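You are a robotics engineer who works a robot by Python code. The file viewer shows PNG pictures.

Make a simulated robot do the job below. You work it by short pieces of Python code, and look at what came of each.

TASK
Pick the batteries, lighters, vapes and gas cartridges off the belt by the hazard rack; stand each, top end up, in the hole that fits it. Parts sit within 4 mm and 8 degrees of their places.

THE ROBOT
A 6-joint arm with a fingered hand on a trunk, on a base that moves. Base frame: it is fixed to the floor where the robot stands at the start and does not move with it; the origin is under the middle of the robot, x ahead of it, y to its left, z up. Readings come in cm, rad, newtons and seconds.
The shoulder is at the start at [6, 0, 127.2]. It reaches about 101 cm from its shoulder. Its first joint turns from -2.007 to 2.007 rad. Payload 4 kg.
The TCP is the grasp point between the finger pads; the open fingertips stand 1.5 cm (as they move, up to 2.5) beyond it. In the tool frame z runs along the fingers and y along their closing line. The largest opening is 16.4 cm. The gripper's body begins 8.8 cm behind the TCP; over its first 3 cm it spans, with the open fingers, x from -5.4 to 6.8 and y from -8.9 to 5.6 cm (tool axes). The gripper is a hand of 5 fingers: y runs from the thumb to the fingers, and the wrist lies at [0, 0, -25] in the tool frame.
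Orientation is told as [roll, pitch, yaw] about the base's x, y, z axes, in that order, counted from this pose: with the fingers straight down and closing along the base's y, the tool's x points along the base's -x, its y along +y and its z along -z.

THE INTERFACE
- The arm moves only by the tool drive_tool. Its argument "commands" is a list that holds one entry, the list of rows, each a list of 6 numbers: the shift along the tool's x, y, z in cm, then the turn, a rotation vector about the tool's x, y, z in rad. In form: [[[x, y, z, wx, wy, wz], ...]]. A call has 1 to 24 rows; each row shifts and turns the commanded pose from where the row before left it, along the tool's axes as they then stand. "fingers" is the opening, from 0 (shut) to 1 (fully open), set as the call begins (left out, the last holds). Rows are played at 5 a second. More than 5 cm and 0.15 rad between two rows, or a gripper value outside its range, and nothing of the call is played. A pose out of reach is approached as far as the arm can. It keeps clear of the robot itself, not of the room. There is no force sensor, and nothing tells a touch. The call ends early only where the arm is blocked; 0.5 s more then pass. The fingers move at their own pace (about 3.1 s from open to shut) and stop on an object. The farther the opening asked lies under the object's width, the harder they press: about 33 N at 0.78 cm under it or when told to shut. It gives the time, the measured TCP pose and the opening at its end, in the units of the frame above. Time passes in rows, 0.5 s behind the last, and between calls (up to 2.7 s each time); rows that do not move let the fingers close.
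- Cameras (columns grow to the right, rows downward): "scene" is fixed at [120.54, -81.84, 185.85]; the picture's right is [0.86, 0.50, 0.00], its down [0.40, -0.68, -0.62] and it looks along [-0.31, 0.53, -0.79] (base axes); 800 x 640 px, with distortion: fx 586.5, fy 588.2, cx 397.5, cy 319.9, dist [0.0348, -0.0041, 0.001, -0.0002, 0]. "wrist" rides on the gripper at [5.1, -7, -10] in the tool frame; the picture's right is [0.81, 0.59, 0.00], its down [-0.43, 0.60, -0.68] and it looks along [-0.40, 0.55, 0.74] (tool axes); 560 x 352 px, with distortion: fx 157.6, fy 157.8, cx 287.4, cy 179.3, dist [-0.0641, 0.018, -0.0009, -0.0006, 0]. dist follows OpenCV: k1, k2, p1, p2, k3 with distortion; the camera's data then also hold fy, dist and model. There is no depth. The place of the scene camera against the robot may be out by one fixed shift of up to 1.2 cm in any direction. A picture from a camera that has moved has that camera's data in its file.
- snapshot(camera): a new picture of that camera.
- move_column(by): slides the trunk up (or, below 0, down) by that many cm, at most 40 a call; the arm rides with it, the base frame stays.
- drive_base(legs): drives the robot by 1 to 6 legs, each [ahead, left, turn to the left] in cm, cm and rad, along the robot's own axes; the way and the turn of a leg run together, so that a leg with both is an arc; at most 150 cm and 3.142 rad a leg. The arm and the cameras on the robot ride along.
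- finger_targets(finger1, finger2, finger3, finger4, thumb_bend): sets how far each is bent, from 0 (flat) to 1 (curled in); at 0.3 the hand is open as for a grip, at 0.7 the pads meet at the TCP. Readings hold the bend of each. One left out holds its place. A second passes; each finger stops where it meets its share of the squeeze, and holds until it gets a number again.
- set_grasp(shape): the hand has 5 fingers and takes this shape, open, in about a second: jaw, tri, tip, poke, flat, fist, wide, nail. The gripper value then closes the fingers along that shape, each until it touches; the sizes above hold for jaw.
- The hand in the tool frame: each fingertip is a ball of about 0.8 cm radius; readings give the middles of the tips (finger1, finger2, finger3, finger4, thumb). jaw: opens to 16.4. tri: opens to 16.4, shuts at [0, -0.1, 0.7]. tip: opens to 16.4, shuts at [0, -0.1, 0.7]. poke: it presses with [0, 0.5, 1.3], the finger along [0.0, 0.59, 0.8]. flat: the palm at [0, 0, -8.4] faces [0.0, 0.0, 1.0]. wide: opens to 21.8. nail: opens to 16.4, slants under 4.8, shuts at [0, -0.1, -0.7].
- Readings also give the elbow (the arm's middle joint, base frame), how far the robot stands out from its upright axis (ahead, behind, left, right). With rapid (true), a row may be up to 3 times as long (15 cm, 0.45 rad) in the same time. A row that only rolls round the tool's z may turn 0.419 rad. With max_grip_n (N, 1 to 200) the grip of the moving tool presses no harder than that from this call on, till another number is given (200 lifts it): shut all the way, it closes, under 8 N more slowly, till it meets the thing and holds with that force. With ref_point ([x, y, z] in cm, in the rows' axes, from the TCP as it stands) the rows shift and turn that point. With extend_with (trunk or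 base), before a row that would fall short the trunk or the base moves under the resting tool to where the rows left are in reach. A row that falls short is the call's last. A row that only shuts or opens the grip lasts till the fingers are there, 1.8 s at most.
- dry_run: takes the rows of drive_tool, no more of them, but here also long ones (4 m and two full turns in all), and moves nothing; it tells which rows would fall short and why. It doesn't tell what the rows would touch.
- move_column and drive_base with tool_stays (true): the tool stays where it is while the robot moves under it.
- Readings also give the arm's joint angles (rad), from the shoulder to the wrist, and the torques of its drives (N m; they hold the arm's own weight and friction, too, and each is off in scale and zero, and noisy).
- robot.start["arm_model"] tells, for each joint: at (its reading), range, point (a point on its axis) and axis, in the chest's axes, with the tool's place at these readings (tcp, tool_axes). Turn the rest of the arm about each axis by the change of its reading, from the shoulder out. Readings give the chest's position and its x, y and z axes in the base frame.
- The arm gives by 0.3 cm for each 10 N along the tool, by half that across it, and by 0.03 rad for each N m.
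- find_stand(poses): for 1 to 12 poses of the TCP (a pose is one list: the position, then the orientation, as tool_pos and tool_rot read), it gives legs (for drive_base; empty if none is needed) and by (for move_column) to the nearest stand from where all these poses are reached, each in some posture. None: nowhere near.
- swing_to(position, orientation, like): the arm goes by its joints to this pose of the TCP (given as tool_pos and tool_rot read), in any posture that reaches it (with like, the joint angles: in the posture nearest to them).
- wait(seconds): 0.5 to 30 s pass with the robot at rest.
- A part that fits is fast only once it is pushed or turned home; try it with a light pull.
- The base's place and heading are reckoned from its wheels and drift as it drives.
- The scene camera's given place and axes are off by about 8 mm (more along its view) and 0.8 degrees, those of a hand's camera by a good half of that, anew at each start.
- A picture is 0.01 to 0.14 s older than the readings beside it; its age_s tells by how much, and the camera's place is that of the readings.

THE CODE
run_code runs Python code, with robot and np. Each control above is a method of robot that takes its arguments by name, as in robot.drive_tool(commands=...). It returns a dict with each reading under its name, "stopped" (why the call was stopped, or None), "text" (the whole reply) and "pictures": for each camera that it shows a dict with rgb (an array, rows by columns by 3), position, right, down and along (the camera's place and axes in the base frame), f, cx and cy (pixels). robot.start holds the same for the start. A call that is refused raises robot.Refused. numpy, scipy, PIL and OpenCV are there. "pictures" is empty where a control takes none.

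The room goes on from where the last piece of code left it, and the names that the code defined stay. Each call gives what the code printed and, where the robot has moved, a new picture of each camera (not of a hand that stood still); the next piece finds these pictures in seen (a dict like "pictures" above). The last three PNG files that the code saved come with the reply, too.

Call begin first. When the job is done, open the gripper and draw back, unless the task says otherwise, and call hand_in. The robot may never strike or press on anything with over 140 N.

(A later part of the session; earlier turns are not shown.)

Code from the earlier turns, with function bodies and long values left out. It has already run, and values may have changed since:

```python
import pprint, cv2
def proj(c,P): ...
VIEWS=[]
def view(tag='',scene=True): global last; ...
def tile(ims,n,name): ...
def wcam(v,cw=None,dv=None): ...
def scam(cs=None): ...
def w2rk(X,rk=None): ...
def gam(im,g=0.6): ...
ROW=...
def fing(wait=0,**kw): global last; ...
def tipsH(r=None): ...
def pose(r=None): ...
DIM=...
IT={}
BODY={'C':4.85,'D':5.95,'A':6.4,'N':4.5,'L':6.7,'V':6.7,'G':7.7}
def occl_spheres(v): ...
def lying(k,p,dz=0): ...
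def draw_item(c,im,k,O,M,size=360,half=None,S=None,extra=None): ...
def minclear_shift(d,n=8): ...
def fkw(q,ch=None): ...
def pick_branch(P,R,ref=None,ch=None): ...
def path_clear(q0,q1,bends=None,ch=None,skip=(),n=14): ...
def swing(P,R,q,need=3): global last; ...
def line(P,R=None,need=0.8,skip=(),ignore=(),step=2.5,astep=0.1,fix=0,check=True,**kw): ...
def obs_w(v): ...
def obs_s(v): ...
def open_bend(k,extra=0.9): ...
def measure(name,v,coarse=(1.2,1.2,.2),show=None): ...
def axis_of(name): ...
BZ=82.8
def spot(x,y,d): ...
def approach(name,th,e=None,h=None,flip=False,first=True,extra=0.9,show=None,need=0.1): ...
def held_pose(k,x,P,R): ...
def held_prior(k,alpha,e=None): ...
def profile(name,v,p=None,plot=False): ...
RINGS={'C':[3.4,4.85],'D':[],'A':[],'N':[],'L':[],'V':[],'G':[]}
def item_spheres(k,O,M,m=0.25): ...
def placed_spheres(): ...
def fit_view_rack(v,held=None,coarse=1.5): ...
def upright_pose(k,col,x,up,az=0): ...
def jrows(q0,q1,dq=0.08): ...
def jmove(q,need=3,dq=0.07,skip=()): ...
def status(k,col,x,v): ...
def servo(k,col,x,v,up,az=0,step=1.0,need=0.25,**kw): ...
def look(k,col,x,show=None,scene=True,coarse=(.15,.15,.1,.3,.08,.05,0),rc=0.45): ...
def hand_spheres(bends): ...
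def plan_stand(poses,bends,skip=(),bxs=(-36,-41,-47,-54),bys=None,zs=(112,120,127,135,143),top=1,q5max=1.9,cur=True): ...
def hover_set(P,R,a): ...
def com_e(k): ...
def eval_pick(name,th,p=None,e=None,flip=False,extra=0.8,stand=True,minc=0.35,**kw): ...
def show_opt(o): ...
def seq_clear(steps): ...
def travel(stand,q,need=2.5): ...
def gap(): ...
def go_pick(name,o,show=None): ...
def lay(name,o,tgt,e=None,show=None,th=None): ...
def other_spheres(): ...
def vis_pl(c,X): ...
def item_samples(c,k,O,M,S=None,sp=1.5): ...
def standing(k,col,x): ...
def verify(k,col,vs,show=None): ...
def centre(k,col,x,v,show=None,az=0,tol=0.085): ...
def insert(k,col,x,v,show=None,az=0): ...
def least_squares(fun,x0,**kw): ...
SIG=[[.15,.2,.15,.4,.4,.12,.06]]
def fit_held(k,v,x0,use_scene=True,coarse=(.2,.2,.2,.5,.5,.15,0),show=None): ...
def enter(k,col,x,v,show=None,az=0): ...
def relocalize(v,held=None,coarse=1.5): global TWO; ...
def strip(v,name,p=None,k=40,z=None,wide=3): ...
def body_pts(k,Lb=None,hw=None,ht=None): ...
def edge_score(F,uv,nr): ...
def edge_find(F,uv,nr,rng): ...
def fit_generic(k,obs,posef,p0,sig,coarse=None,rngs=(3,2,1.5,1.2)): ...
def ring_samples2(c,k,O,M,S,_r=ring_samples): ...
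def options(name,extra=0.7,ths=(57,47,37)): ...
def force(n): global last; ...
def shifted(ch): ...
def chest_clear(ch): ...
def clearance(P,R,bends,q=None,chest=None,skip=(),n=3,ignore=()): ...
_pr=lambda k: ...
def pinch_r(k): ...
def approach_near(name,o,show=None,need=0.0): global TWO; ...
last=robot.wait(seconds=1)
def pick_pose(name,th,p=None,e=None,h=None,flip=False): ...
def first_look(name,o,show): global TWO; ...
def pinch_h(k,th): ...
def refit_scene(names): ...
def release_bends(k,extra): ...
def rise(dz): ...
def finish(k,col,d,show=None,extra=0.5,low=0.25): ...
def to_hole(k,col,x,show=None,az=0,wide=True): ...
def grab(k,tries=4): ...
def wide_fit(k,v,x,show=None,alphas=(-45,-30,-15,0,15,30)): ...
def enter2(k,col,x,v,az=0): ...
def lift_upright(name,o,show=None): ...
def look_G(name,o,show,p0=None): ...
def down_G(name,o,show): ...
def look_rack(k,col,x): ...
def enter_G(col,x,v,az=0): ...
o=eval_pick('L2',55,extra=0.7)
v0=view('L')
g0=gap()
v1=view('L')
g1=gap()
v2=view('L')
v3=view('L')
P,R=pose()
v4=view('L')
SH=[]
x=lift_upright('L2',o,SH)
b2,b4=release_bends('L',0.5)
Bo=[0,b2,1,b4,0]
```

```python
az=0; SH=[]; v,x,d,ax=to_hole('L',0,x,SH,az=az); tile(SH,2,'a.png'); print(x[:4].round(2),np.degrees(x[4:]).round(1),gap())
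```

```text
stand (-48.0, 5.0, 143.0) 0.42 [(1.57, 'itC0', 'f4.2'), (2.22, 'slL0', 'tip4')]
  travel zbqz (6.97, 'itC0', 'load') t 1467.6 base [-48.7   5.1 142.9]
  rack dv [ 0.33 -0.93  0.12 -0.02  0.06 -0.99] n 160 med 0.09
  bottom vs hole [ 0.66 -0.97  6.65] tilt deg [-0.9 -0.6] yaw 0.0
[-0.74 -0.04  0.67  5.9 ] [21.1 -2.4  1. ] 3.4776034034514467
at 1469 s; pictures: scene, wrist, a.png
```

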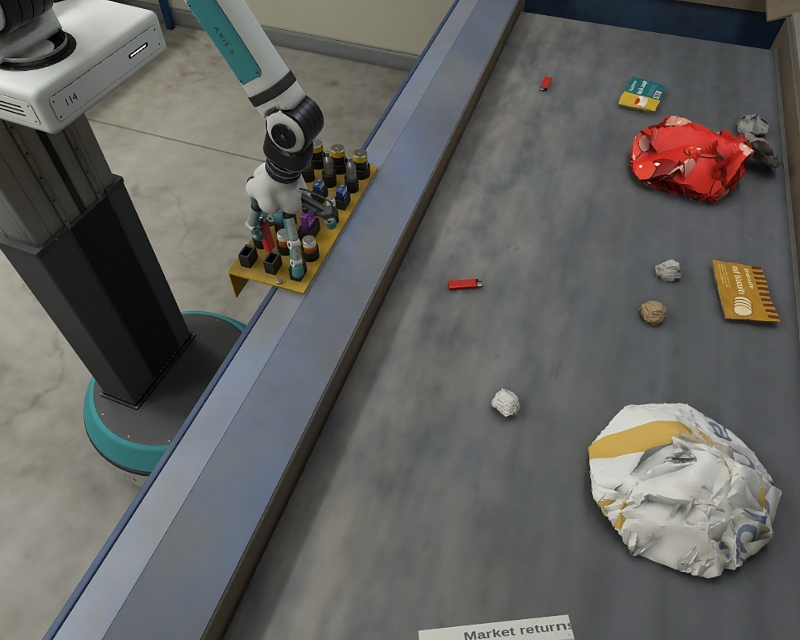

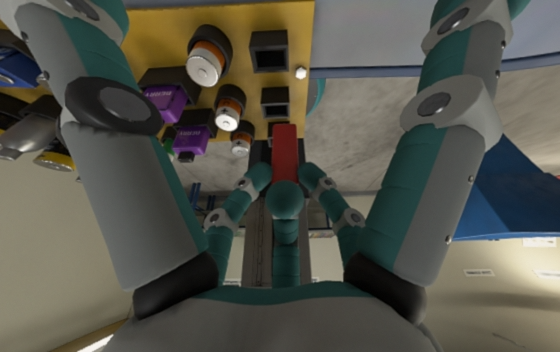

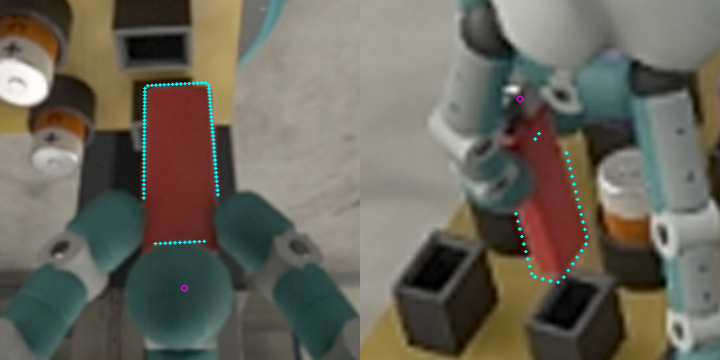

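```python
RINGS['L']=[]
servo('L',0,x,v,5.0,az); SH=[]; v,x,d,ax=look('L',0,x,SH); print(x[:4].round(2),np.degrees(x[4:]).round(1))
tile([draw_item(*o_[:2],'L',*held_pose('L',x,v['P'],v['R']),600,S=o_[2]) for o_ in (obs_w(v),obs_s(v))],2,'a.png')
```

```text
  bottom vs hole [ 0.11 -0.12  5.17] tilt deg [-2.7  2.2] yaw -0.0
[-0.82 -0.08  0.63  5.69] [24.  -0.1  1.4]
at 1470 s; pictures: scene, wrist, a.png
```

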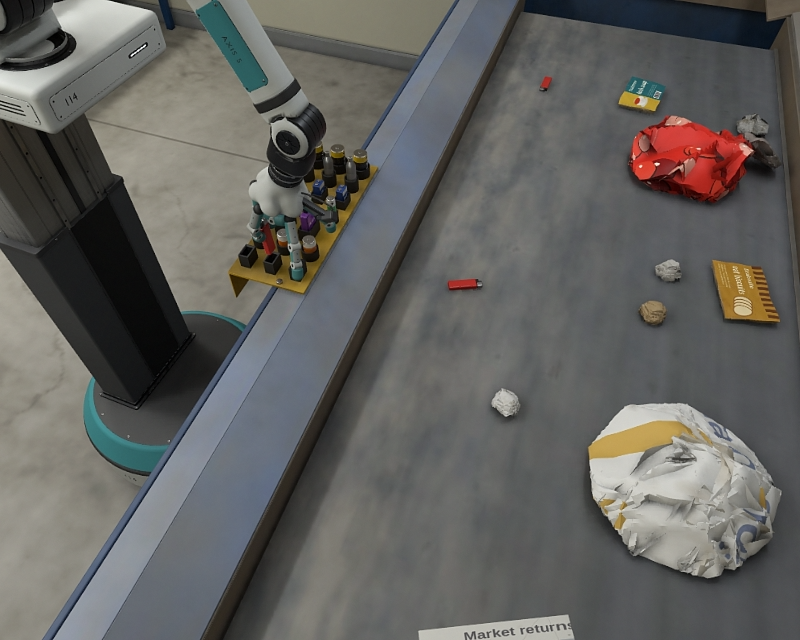

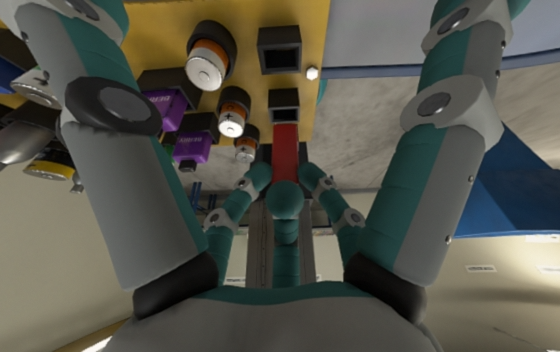

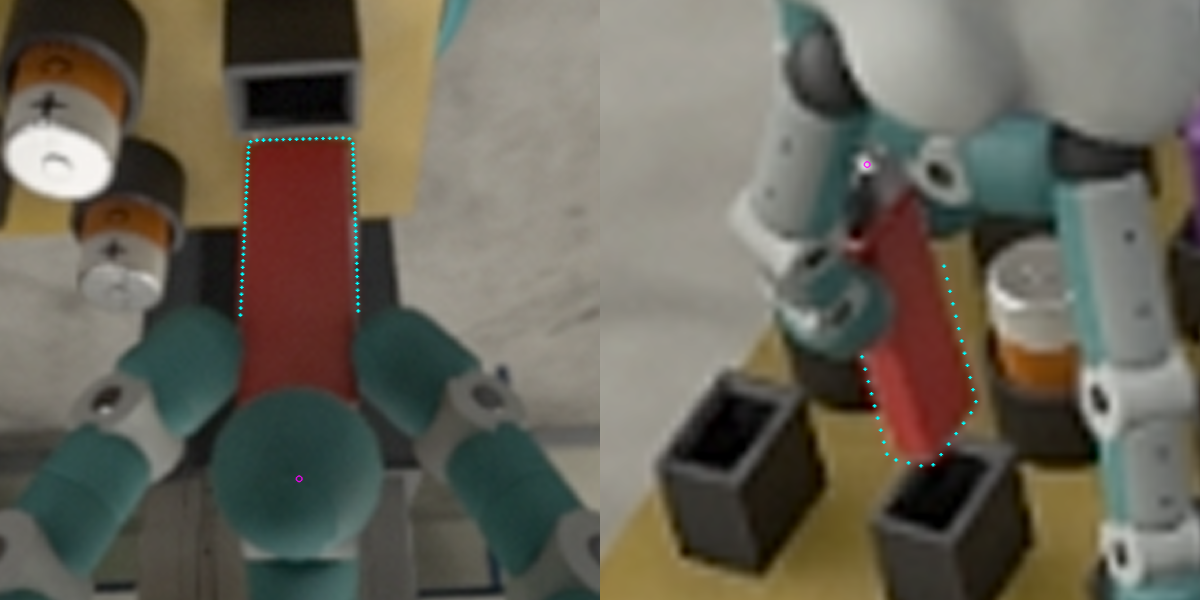

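```python
DIM['L']=(7.8,1.18,0.58,2.3)
SH=[]; v,x,d=centre('L',0,x,v,SH,az); print(x[:4].round(2),np.degrees(x[4:]).round(1))
tile([draw_item(*o_[:2],'L',*held_pose('L',x,v['P'],v['R']),600,S=o_[2]) for o_ in (obs_w(v),obs_s(v))],2,'a.png')
```

```text
bottom vs hole [ 0.19 -0.26  4.02] tilt deg [-3.7  3.1] yaw -3.0
  bottom vs hole [0.06 0.11 3.56] tilt deg [-0.  -2.4] yaw -1.3
  bottom vs hole [-0.08  0.01  3.79] tilt deg [-0.  -0.4] yaw -0.8
[-0.97 -0.08  0.69  5.67] [27.6 -0.   6.4]
at 1472 s; pictures: scene, wrist, a.png
```

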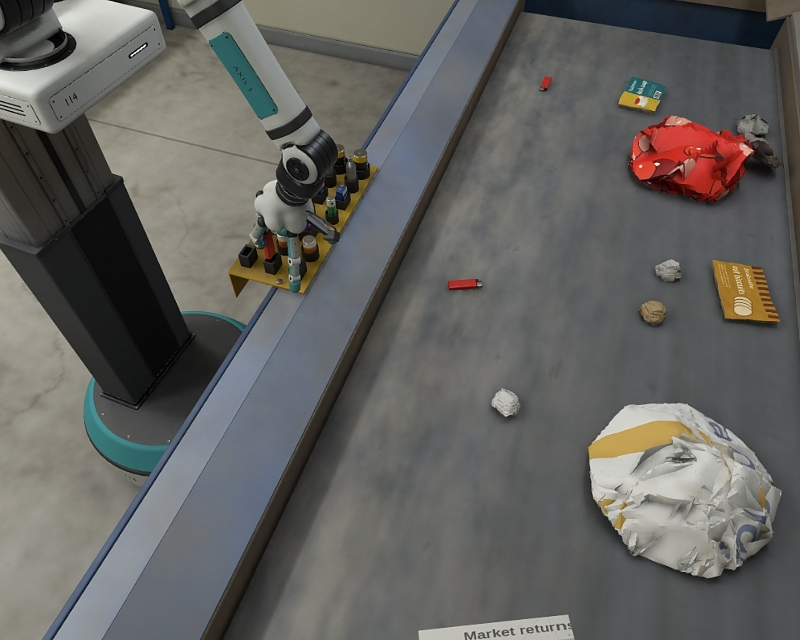

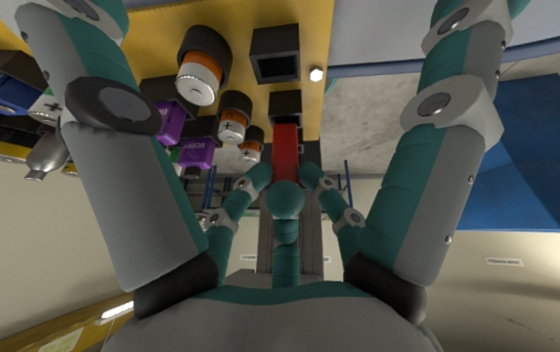

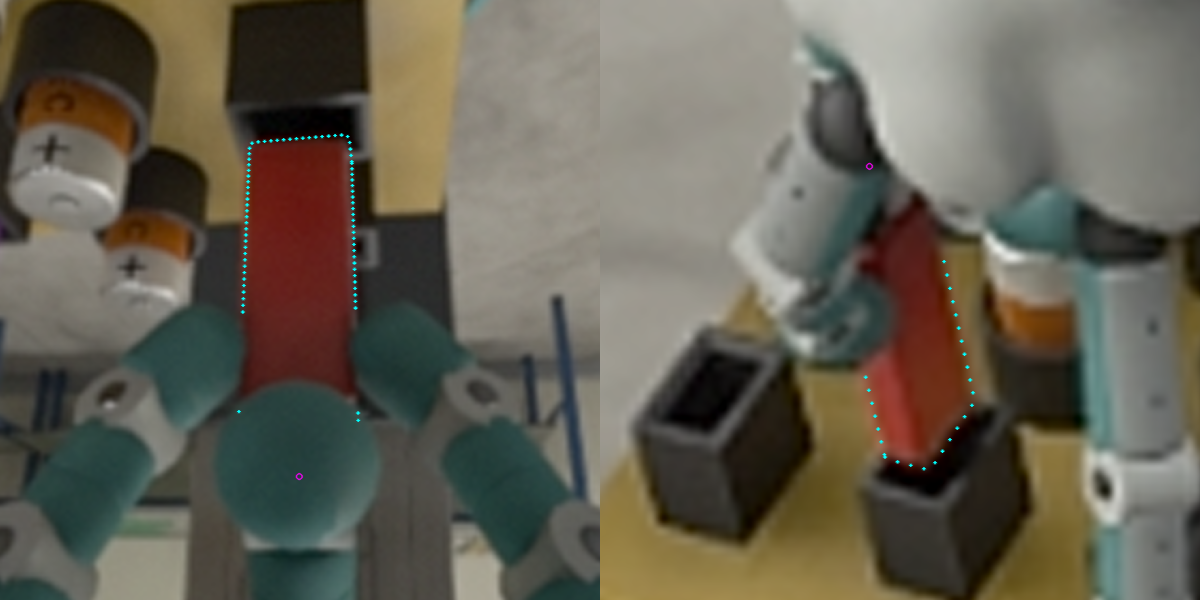

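```python
print(scam().keys() if isinstance(scam(),dict) else type(scam()), SIG)
```

```text
dict_keys(['f', 'fy', 'cx', 'cy', 'dist', 'position', 'right', 'down', 'along']) [[0.25, 0.2, 0.2, 0.4, 0.4, 0.12, 0.06]]
at 1472 s; pictures: none, as the robot has not moved
```

```python
def redim(rgb):
    f=rgb.astype(float); r=(f[...,0]-f[...,1])/(f[...,0]+f[...,1]+12)
    g=np.clip(r*400,0,200).astype(np.uint8); return np.dstack([g,g,g])
def moved_cam(c,vf,vt):
    Rr=vt['R']@vf['R'].T; c=dict(c); c['position']=vt['P']+Rr@(np.array(c['position'])-vf['P'])
    for a in('right','down','along'): c[a]=Rr@np.array(c[a])
    return c
def fit_red(vs,x0,show=None,sig=(.25,.2,.2,.4,.4,.12,.1),vt=None):
    vt=vt or vs[-1]; S=occl_spheres(vt); obs=[]
    for v_ in vs:
        obs.append((moved_cam(wcam(v_),v_,vt),redim(v_['w']['rgb']),S)); 
        obs.append((moved_cam(scam(),v_,vt),redim(v_['s']['rgb']),S))
    x,sd,ql=fit_generic('L',obs,lambda x:held_pose('L',x,vt['P'],vt['R']),x0,list(sig),None)
    print('  red fit',x[:4].round(2),np.degrees(x[4:]).round(1),'sd',sd[:4].round(2),np.degrees(sd[4:]).round(1),ql)
    if show is not None:
        for o_,im in zip(obs[-2:],(vs[-1]['w']['rgb'],vs[-1]['s']['rgb'])): show.append(draw_item(o_[0],im,'L',*held_pose('L',x,vt['P'],vt['R']),600,S=S))
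    return x
print([v_['tag'] for v_ in VIEWS[-7:]])
x0=x.copy(); x0[6]=0.02; x0[4]=np.radians(24)
SH=[]; xr=fit_red(VIEWS[-4:],x0,SH); status('L',0,xr,v); tile(SH,2,'a.png')
for v_ in VIEWS[-4:]: fit_red([v_],x0)
```

```text
['L', 'L2', 'L', 'L', 'L', 'L', 'L']
  red fit [-1.1  -0.11  0.74  5.71] [27.9 -0.5  5.1] sd [0.14 0.03 0.17 0.19] [1.6 0.5 2.1] [(73, 0.9), (30, 0.8), (73, 0.6), (29, 0.86), (73, 0.58), (26, 0.88), (73, 0.66), (27, 0.93)]
  bottom vs hole [-0.18  0.1   3.77] tilt deg [-0.4 -0.8] yaw 0.5
  red fit [-1.08 -0.11  0.73  5.69] [27.8 -0.2  2.8] sd [0.19 0.06 0.17 0.2 ] [2.5 0.8 3.2] [(75, 0.91), (30, 0.83)]
  red fit [-1.04 -0.09  0.77  5.87] [28.7 -0.1  2.6] sd [0.18 0.06 0.17 0.2 ] [2.5 0.9 3. ] [(75, 0.83), (30, 0.93)]
  red fit [-1.   -0.16  0.76  5.91] [27.1  0.1  3.7] sd [0.19 0.05 0.17 0.2 ] [2.6 0.8 2.9] [(75, 0.84), (28, 0.79)]
  red fit [-1.08 -0.13  0.65  5.42] [26.3 -0.6  3.2] sd [0.2  0.06 0.18 0.22] [2.7 0.9 3.8] [(72, 0.64), (25, 0.96)]
at 1472 s; pictures: a.png
```

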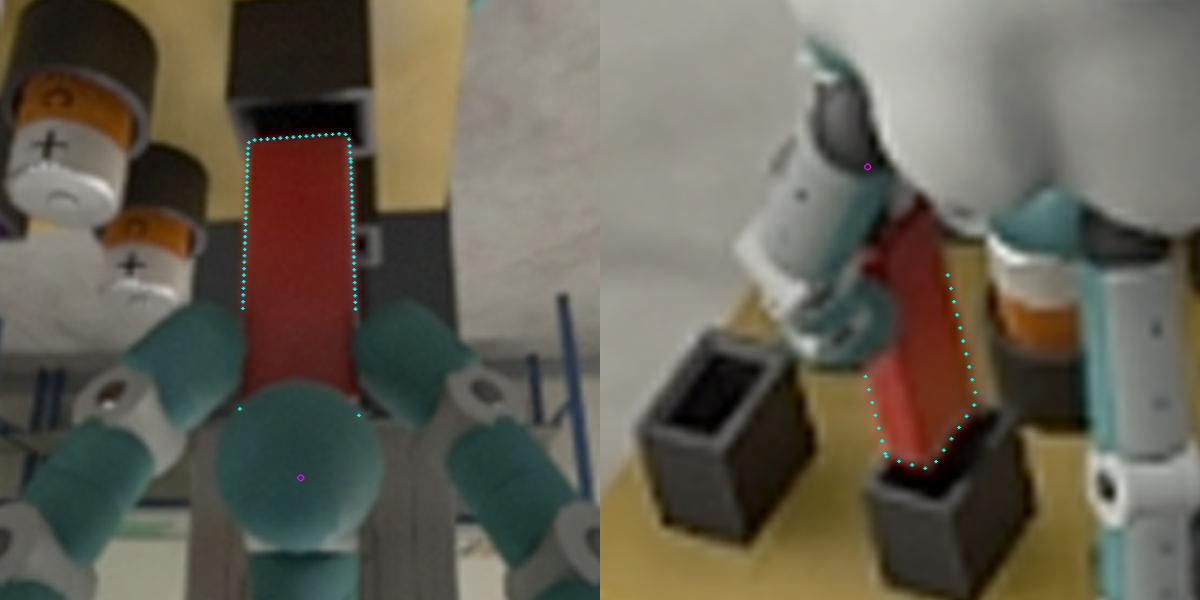

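```python
x=(x+xr)/2; x[6]=np.radians(3.5); h=ROW['L'][1]
v,d=look_rack('L',0,x); servo('L',0,x,v,h+0.35,az); v,d=look_rack('L',0,x)
if np.hypot(*d[:2])>0.08: servo('L',0,x,v,h+0.3,az); v,d=look_rack('L',0,x)
def both(k,x,v,sz=380): return [draw_item(*o_[:2],k,*held_pose(k,x,v['P'],v['R']),sz,S=o_[2]) for o_ in (obs_w(v),obs_s(v))]
ims=both('L',x,v)
if np.hypot(*d[:2])<0.13:
    t0_=np.array(last['fingertips']); servo('L',0,x,v,h-0.7,az,step=0.3); v,d=look_rack('L',0,x); print('tips moved',np.abs(np.array(last['fingertips'])-t0_).max()); ims+=both('L',x,v)
tile(ims,4,'b.png')
```

```text
bottom vs hole [-0.13  0.06  3.78] tilt deg [-0.2 -0.7] yaw 2.1
  bottom vs hole [ 0.09 -0.04  3.43] tilt deg [-0.3  0.1] yaw -0.1
  bottom vs hole [-0.05 -0.01  3.46] tilt deg [ 0.3 -0.1] yaw 0.1
  bottom vs hole [-0.02  0.05  2.48] tilt deg [-0.1 -0.1] yaw 0.1
tips moved 0.0
at 1475 s; pictures: scene, wrist, b.png
```

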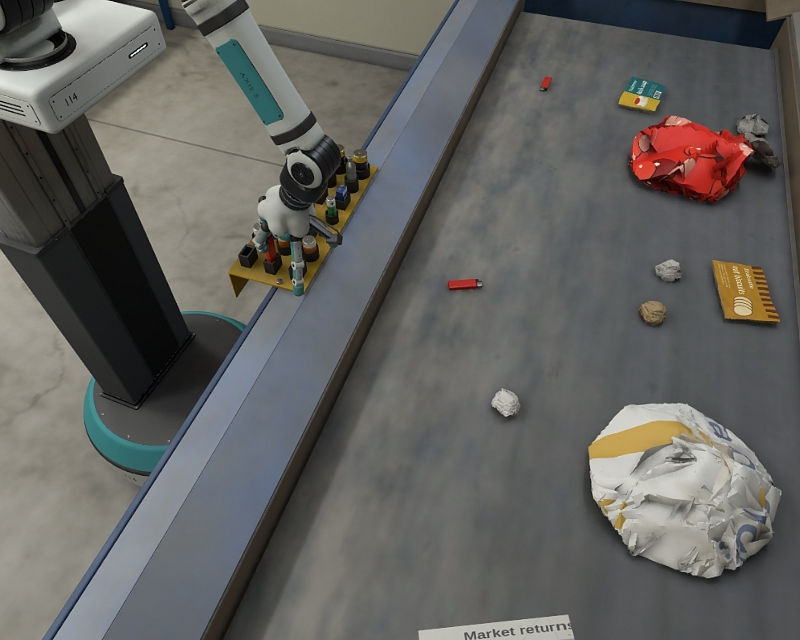

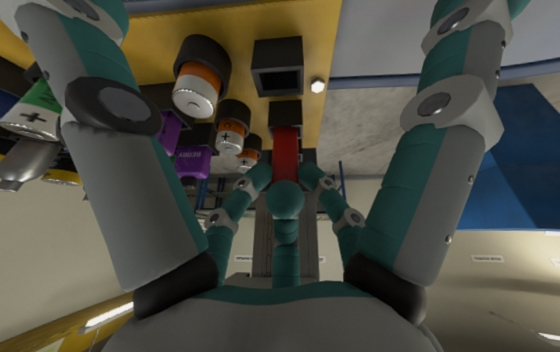

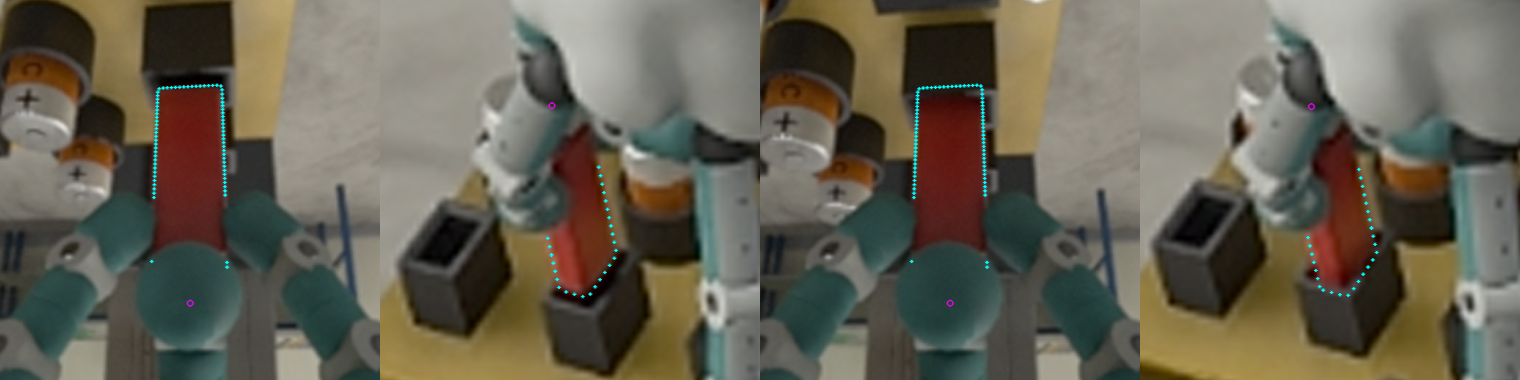

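```python
RINGS['L']=[6.55]; SH=[]; finish('L',0,d,SH); tile(SH,2,'a.png')
```

```text
release at up 0.28 [(1.25, 'itC0', 'f4.2')]
  STANDS L 0 offset [0.02 0.01 0.34] tilt [ 0.7 -0.3] [(48, 0.85), (28, 0.96)]
at 1482 s; pictures: scene, wrist, a.png
```

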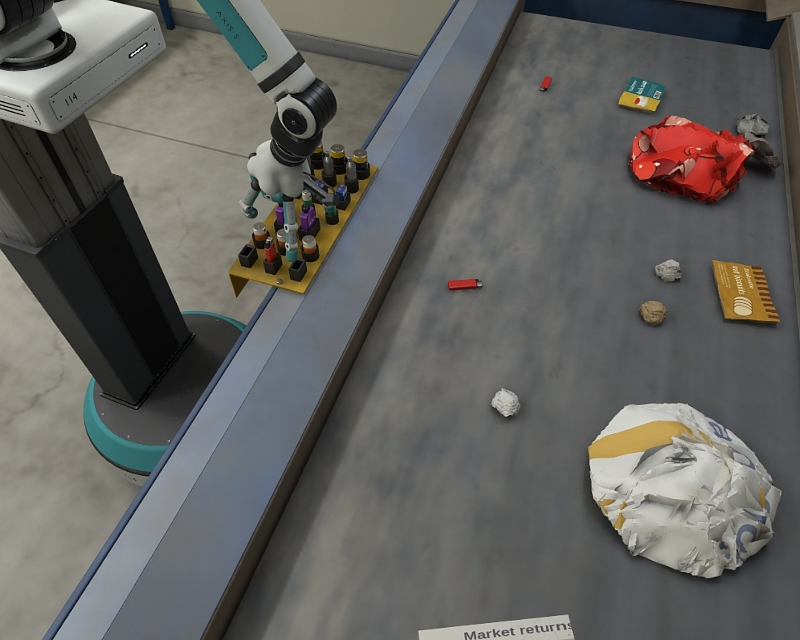

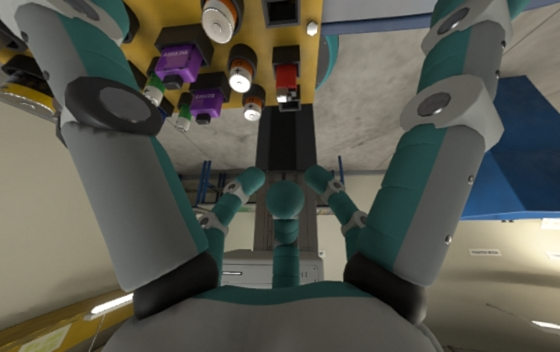

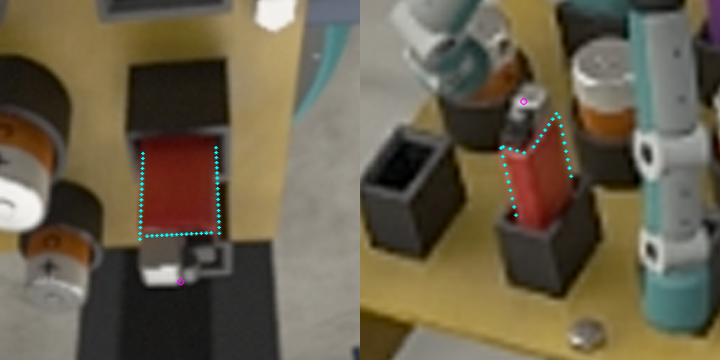

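```python
iL=[i for i,v_ in enumerate(VIEWS) if v_['tag'] in('L','L2','placed')][-22:]
for i in iL: print(i,VIEWS[i]['tag'],w2rk(VIEWS[i]['P']).round(2))
```

```text
240 placed [ 6.43 29.77 12.46]
258 placed [-6.61 28.51 12.53]
259 L2 [31.77 72.64 -2.72]
260 L2 [31.78 72.25 -5.95]
261 L2 [34.23 69.66 -9.64]
262 L2 [ 34.43  69.19 -11.94]
263 L [ 34.45  69.23 -11.88]
264 L [ 34.32  69.08 -10.72]
265 L [ 34.32  69.08 -10.72]
266 L [ 34.32  69.08 -10.74]
267 L [34.42 69.05 -9.26]
268 L2 [33.26 78.52 13.06]
269 L [ 1.5  -1.08 12.93]
270 L [ 0.83  0.01 11.14]
271 L [ 0.97 -0.25  9.88]
272 L [ 1.21 -0.33  9.36]
273 L [ 1.08 -0.22  9.62]
274 L [ 1.08 -0.23  9.62]
275 L [ 1.3  -0.19  9.28]
276 L [ 1.22 -0.19  9.29]
277 L [ 1.22 -0.13  8.33]
278 placed [ 1.13 -0.06 12.36]
at 1482 s; pictures: none, as the robot has not moved
```

```python
def draw_box(c,im,k,O,M,size=500,L=None,span=None):
    L=L or BODY[k]; hw,ht=DIM[k][1:3]; cs=np.array([[a,b*hw,c_*ht] for a in(0,L) for b in(-1,1) for c_ in(-1,1)]); uv=proj(c,O+cs@M.T); m=uv.mean(0); r=span or np.abs(uv-m).max()*1.5; s=size/(2*r)
    A=np.array([[s,0,size/2-s*m[0]],[0,s,size/2-s*m[1]]]); o=cv2.warpAffine(gam(im,.75),A,(size,size),flags=cv2.INTER_CUBIC); q=uv*s+A[:,2]
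    for p_ in q: cv2.circle(o,tuple(int(round(t)) for t in p_),3,(0,255,255),1)
    return o
ims=[]
for i in (269,270):
    v_=VIEWS[i]; ims.append(draw_box(scam(),v_['s']['rgb'],'L',*held_pose('L',x,v_['P'],v_['R'])))
ims.append(draw_box(scam(),VIEWS[278]['s']['rgb'],'L',*standing('L',0,np.zeros(6))))
ims.append(draw_box(wcam(VIEWS[278]),VIEWS[278]['w']['rgb'],'L',*standing('L',0,np.zeros(6))))
ims.append(draw_box(scam(),VIEWS[278]['s']['rgb'],'L',*lying('L',IT['L3'])))
v_=VIEWS[252]; ims.append(draw_box(wcam(v_),v_['w']['rgb'],'L',*lying('L',IT['L3'])))
tile(ims,3,'a.png')
```

```text
at 1482 s; pictures: a.png
```

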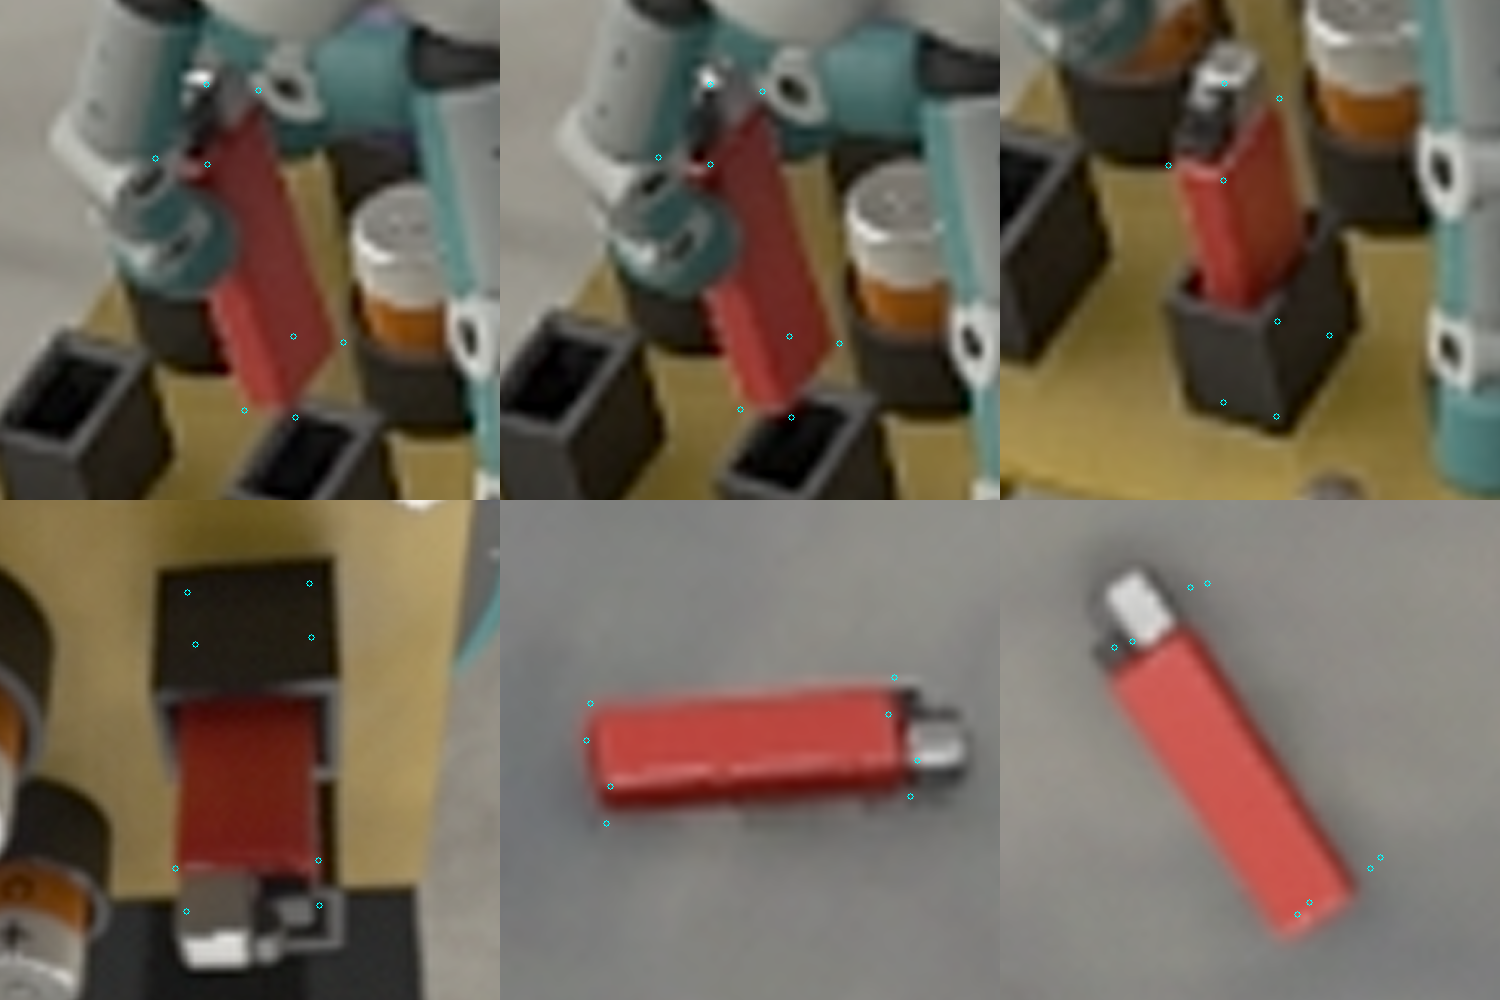

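```python
RINGS['L']=[]
o=eval_pick('L1',55,extra=0.7); show_opt(o); SH=[]; go_pick('L1',o,SH); tile(SH,3,'a.png')
P,R=pose(); print((P+np.array(last['fingertips'])[[1,3]]@R.T)[:,2]-BZ, tipsH()[[1,3]].round(2))
```

```text
th 55 flip False at [ 38. 114. -93.] adj 0.37 (11.6, 'rail', 'tip5') ((-30.0, 53.5, 112.0), 'm', 0.43, 'q', [-0.6, 1.4, 0.0, 0.7, 1.2, 0.8, 0.8])
  travel zbqz (4.48, 'plate', 'upper') t 1495.8 base [-29.6  53.5 112.4]
  meas L1 d [-0.26  0.05  0.02] sd [0.02 0.06 0.01] [(71, 1.0)]
  meas L1 d [ 0.01  0.02 -0.  ] sd [0.02 0.04 0.01] [(93, 0.96)]
  meas L1 d [ 0.08  0.27 -0.  ] sd [0.02 0.03 0.01] [(106, 0.95)]
  off (along,across,z) [-0.01 -0.07 -0.17] yaw -0.001 q [-0.62  1.36  0.    0.74  1.2   0.81  0.76]
[1.021 0.981] [[-0.59  2.7   0.56]
 [-0.56 -2.64  0.7 ]]
at 1502 s; pictures: scene, wrist, a.png
```

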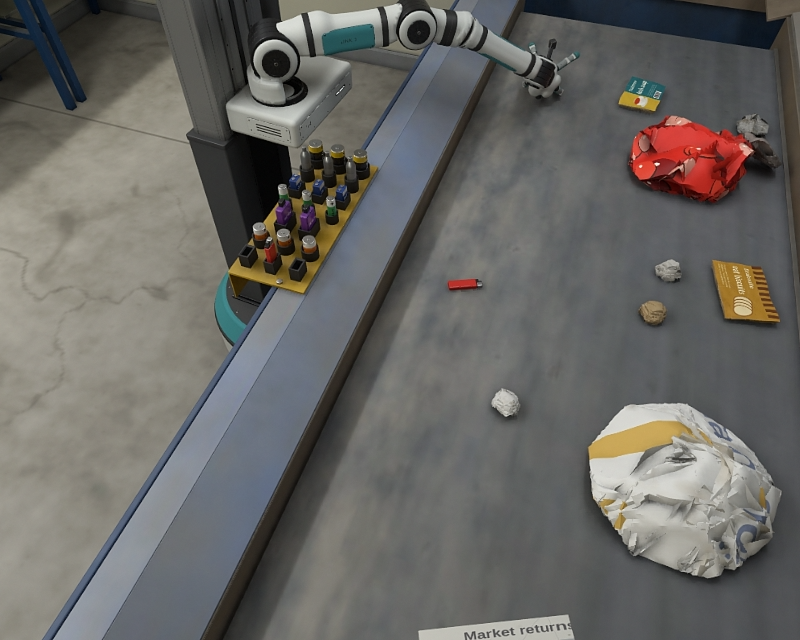

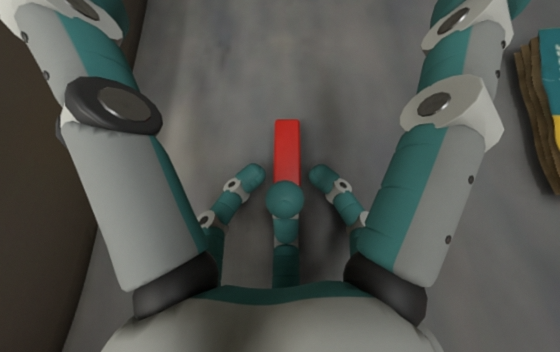

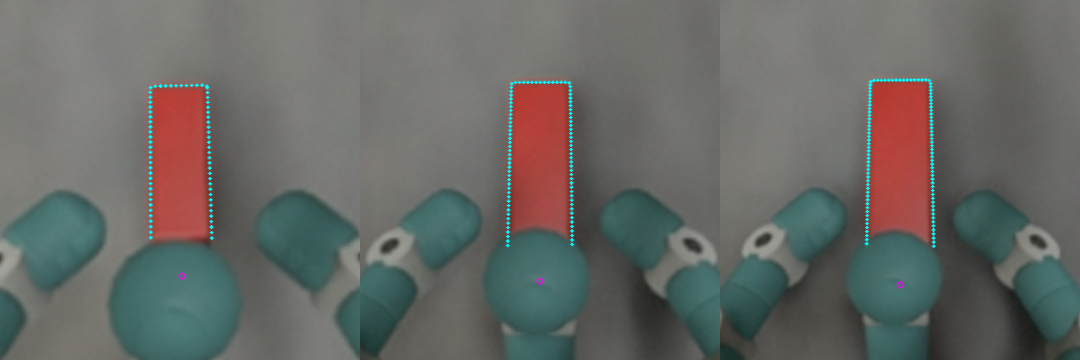

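```python
def grab_L():
    grab('L'); P,R=pose(); line(P+[0,0,0.35],check=False,step=0.35); g1=gap(); fing(0.8,finger2=0.74,finger4=0.74); g2=gap(); v1=view('L')
    P,R=pose(); line(P+[0,0,1.5],check=False,step=0.5); v2=view('L'); print('  gaps',round(g1,2),round(g2,2),round(gap(),2),tipsH()[[1,3]].ravel().round(2))
    tile([cv2.resize(gam(v_['w']['rgb'],.8)[105:225,225:345],None,fx=4,fy=4,interpolation=cv2.INTER_CUBIC) for v_ in(v1,v2)],2,'b.png')
P,R=pose(); line(P+[0,0,0.1],check=False); grab_L()
```

```text
pinch gap 3.71 (item 2.36) [-0.43  1.83  0.75 -0.44 -1.88  0.79] tip heights [1.19 1.16]
  gaps 3.75 3.79 3.82 [-0.54  1.93  0.95 -0.5  -1.9   0.88]
at 1509 s; pictures: scene, wrist, b.png
```

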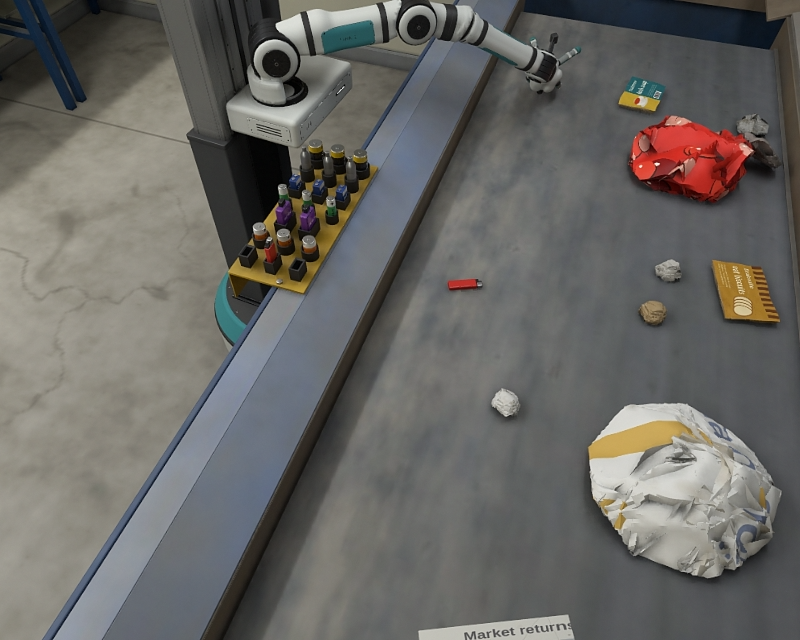

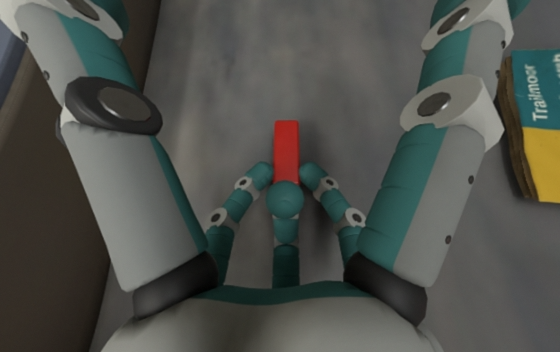

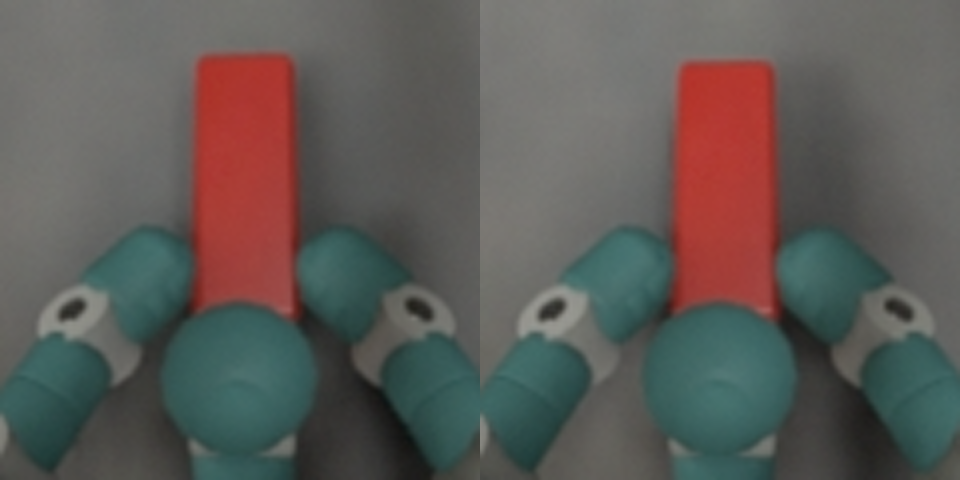

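```python
force(17); fing(0.8,finger2=0.74,finger4=0.74); v1=view('L'); print(gap(),last['bend'])
P,R=pose(); line(P+[0,0,2],check=False,step=0.7); robot.wait(seconds=1.5); v2=view('L'); print(gap(),tipsH()[[1,3]].ravel().round(2))
tile([cv2.resize(gam(v_['w']['rgb'],.8)[105:225,225:345],None,fx=4,fy=4,interpolation=cv2.INTER_CUBIC) for v_ in(v1,v2)],2,'b.png')
```

```text
3.6011032882306893 [0.0, 0.64, 1.0, 0.64, 0.0]
3.6011032882306893 [-0.49  1.79  0.87 -0.54 -1.81  0.87]
at 1514 s; pictures: scene, wrist, b.png
```

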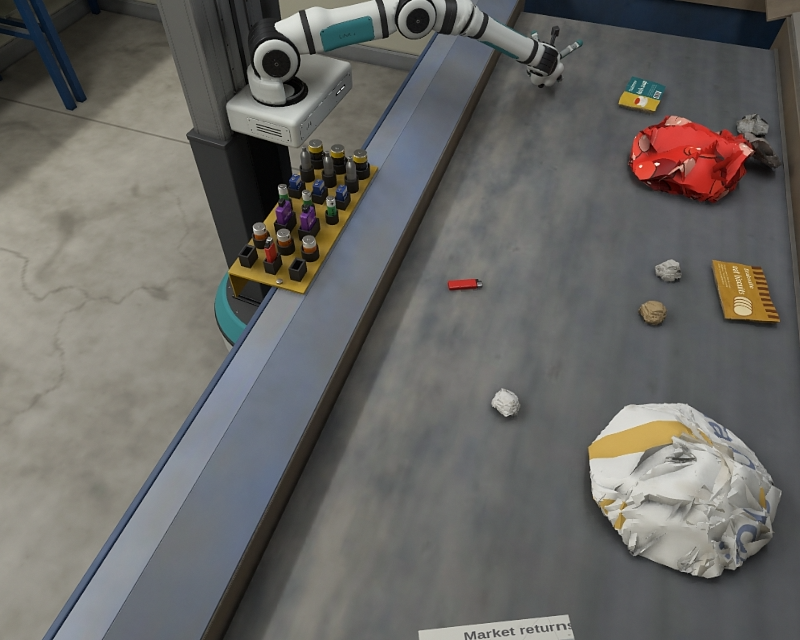

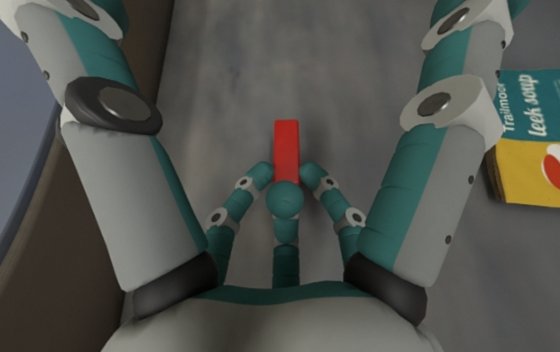

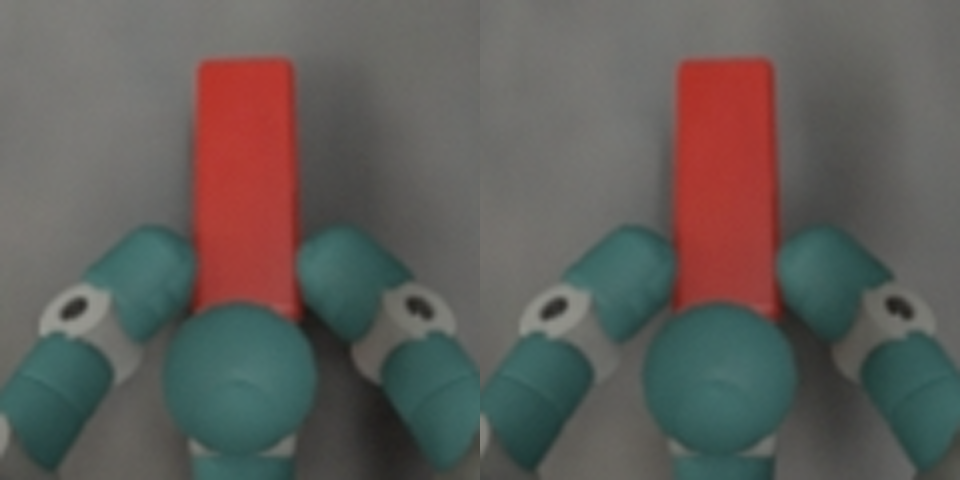

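```python
SH=[]; x=lift_upright('L1',o,SH)
b2,b4=release_bends('L',0.5); Bo=[0,b2,1,b4,0]
for col,az in ((1,0),(-1,180)): print(col,az,clearance(*upright_pose('L',col,x,0.3,az),Bo,n=3))
az=0; v,x,d,ax=to_hole('L',1,x,SH,az=az); tile(SH,3,'a.png'); print(x[:4].round(2),np.degrees(x[4:]).round(1),gap())
```

```text
travel zqz (4.41, 'plate', 'upper') t 1526.7 base [-29.7  53.6 134.6]
  held [-0.74  0.03  0.71  6.  ] [25.4 -0.7 -0.3] [(77, 1.0)]
1 0 [(1.4, 'itC1', 'f4.2'), (2.43, 'slL1', 'tip4'), (3.41, 'slC1', 'tip4')]
-1 180 [(1.52, 'itC-1', 'f2.2'), (2.43, 'slL-1', 'tip4'), (3.49, 'slC-1', 'tip2')]
  stand (-36.0, 5.0, 143.0) 0.42 [(1.7, 'itC1', 'f4.2'), (2.27, 'slL1', 'tip4')]
  travel zbqz (4.78, 'itL0', 'load') t 1534.2 base [-35.7   5.4 143.1]
  bottom vs hole [ 0.6  -0.13  8.77] tilt deg [-4.   0.7] yaw -1.2
[-0.69 -0.04  0.65  5.85] [29.3  0.2  0.7] 3.6011032882306893
at 1536 s; pictures: scene, wrist, a.png
```

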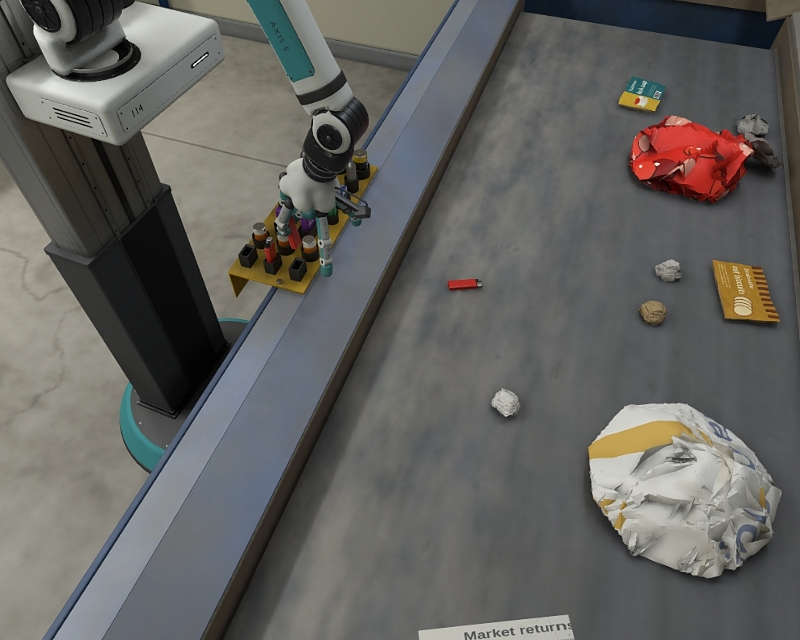

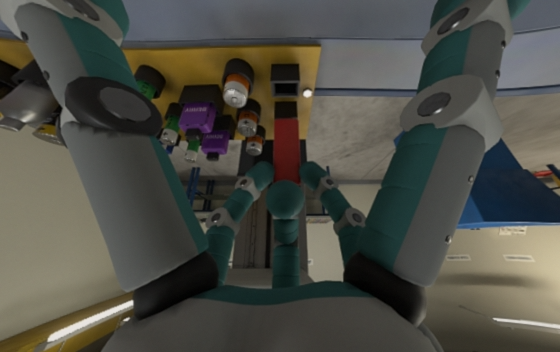

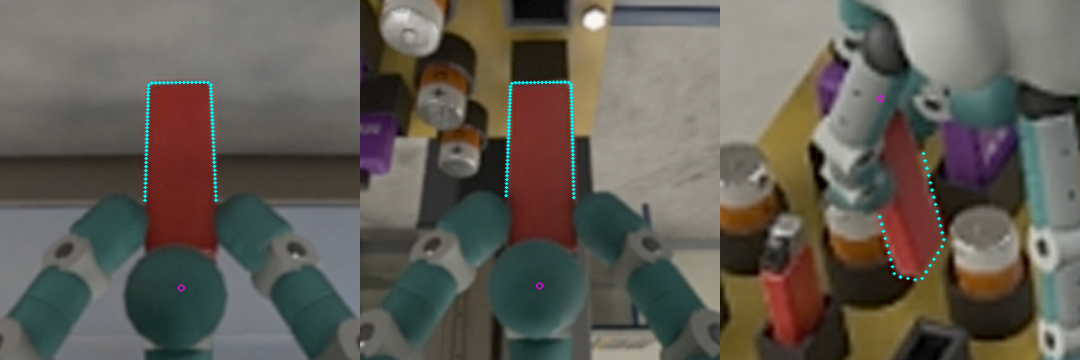

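```python
def fit_multi(vs,x0,sig=(.25,.2,.2,.4,.2,.1,.05)):
    vt=vs[-1]; S=occl_spheres(vt); obs=[]
    for v_ in vs: obs+=[(moved_cam(wcam(v_),v_,vt),v_['w']['rgb'],S),(moved_cam(scam(),v_,vt),v_['s']['rgb'],S)]
    x,sd,ql=fit_generic('L',obs,lambda x:held_pose('L',x,vt['P'],vt['R']),x0,list(sig),None); print('  multi',x[:4].round(2),np.degrees(x[4:]).round(1),ql); return x
def centre_L(col,x,v,az):
    h=ROW['L'][1]; vs=[]; x0=x.copy()
    for up in (h+2.5,h+1.0):
        servo('L',col,x,v,up,az); v,d=look_rack('L',col,x); vs.append(v); x=fit_multi(vs,x0)
    xr=fit_red(vs,x0,sig=(.25,.2,.2,.4,.2,.1,.05)); status('L',col,x,v); status('L',col,xr,v); x=(x+xr)/2
    servo('L',col,x,v,h+0.4,az); v,d=look_rack('L',col,x)
    if np.hypot(*d[:2])>0.08: servo('L',col,x,v,h+0.3,az); v,d=look_rack('L',col,x)
    tile(both('L',x,v,600),2,'a.png'); return v,x,d
v,x,d=centre_L(1,x,v,az)
```

```text
bottom vs hole [0.04 0.14 5.76] tilt deg [-0.   0.2] yaw 0.1
  multi [-0.63 -0.06  0.64  5.87] [28.1  0.9 -0. ] [(80, 0.91), (30, 0.7)]
  bottom vs hole [-0.06  0.05  4.16] tilt deg [ 0.2 -0. ] yaw 0.3
  multi [-0.79 -0.05  0.67  5.78] [31.9  0.9 -0.7] [(80, 0.96), (29, 0.97), (80, 0.91), (29, 0.9)]
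  red fit [-0.82  0.09  0.77  6.1 ] [29.6 -1.3  1.7] sd [0.15 0.03 0.17 0.19] [1.7 0.5 2. ] [(81, 0.9), (30, 0.83), (81, 0.86), (30, 0.93)]
  bottom vs hole [0.17 0.04 4.3 ] tilt deg [-3.6  0. ] yaw 1.0
  bottom vs hole [-0.14  0.14  3.9 ] tilt deg [-1.3 -2.2] yaw -1.4
  bottom vs hole [ 0.14 -0.05  3.63] tilt deg [ 0.1 -0.1] yaw -0.3
  bottom vs hole [-0.12  0.06  3.36] tilt deg [-0.3 -0.3] yaw 0.2
at 1539 s; pictures: scene, wrist, a.png
```

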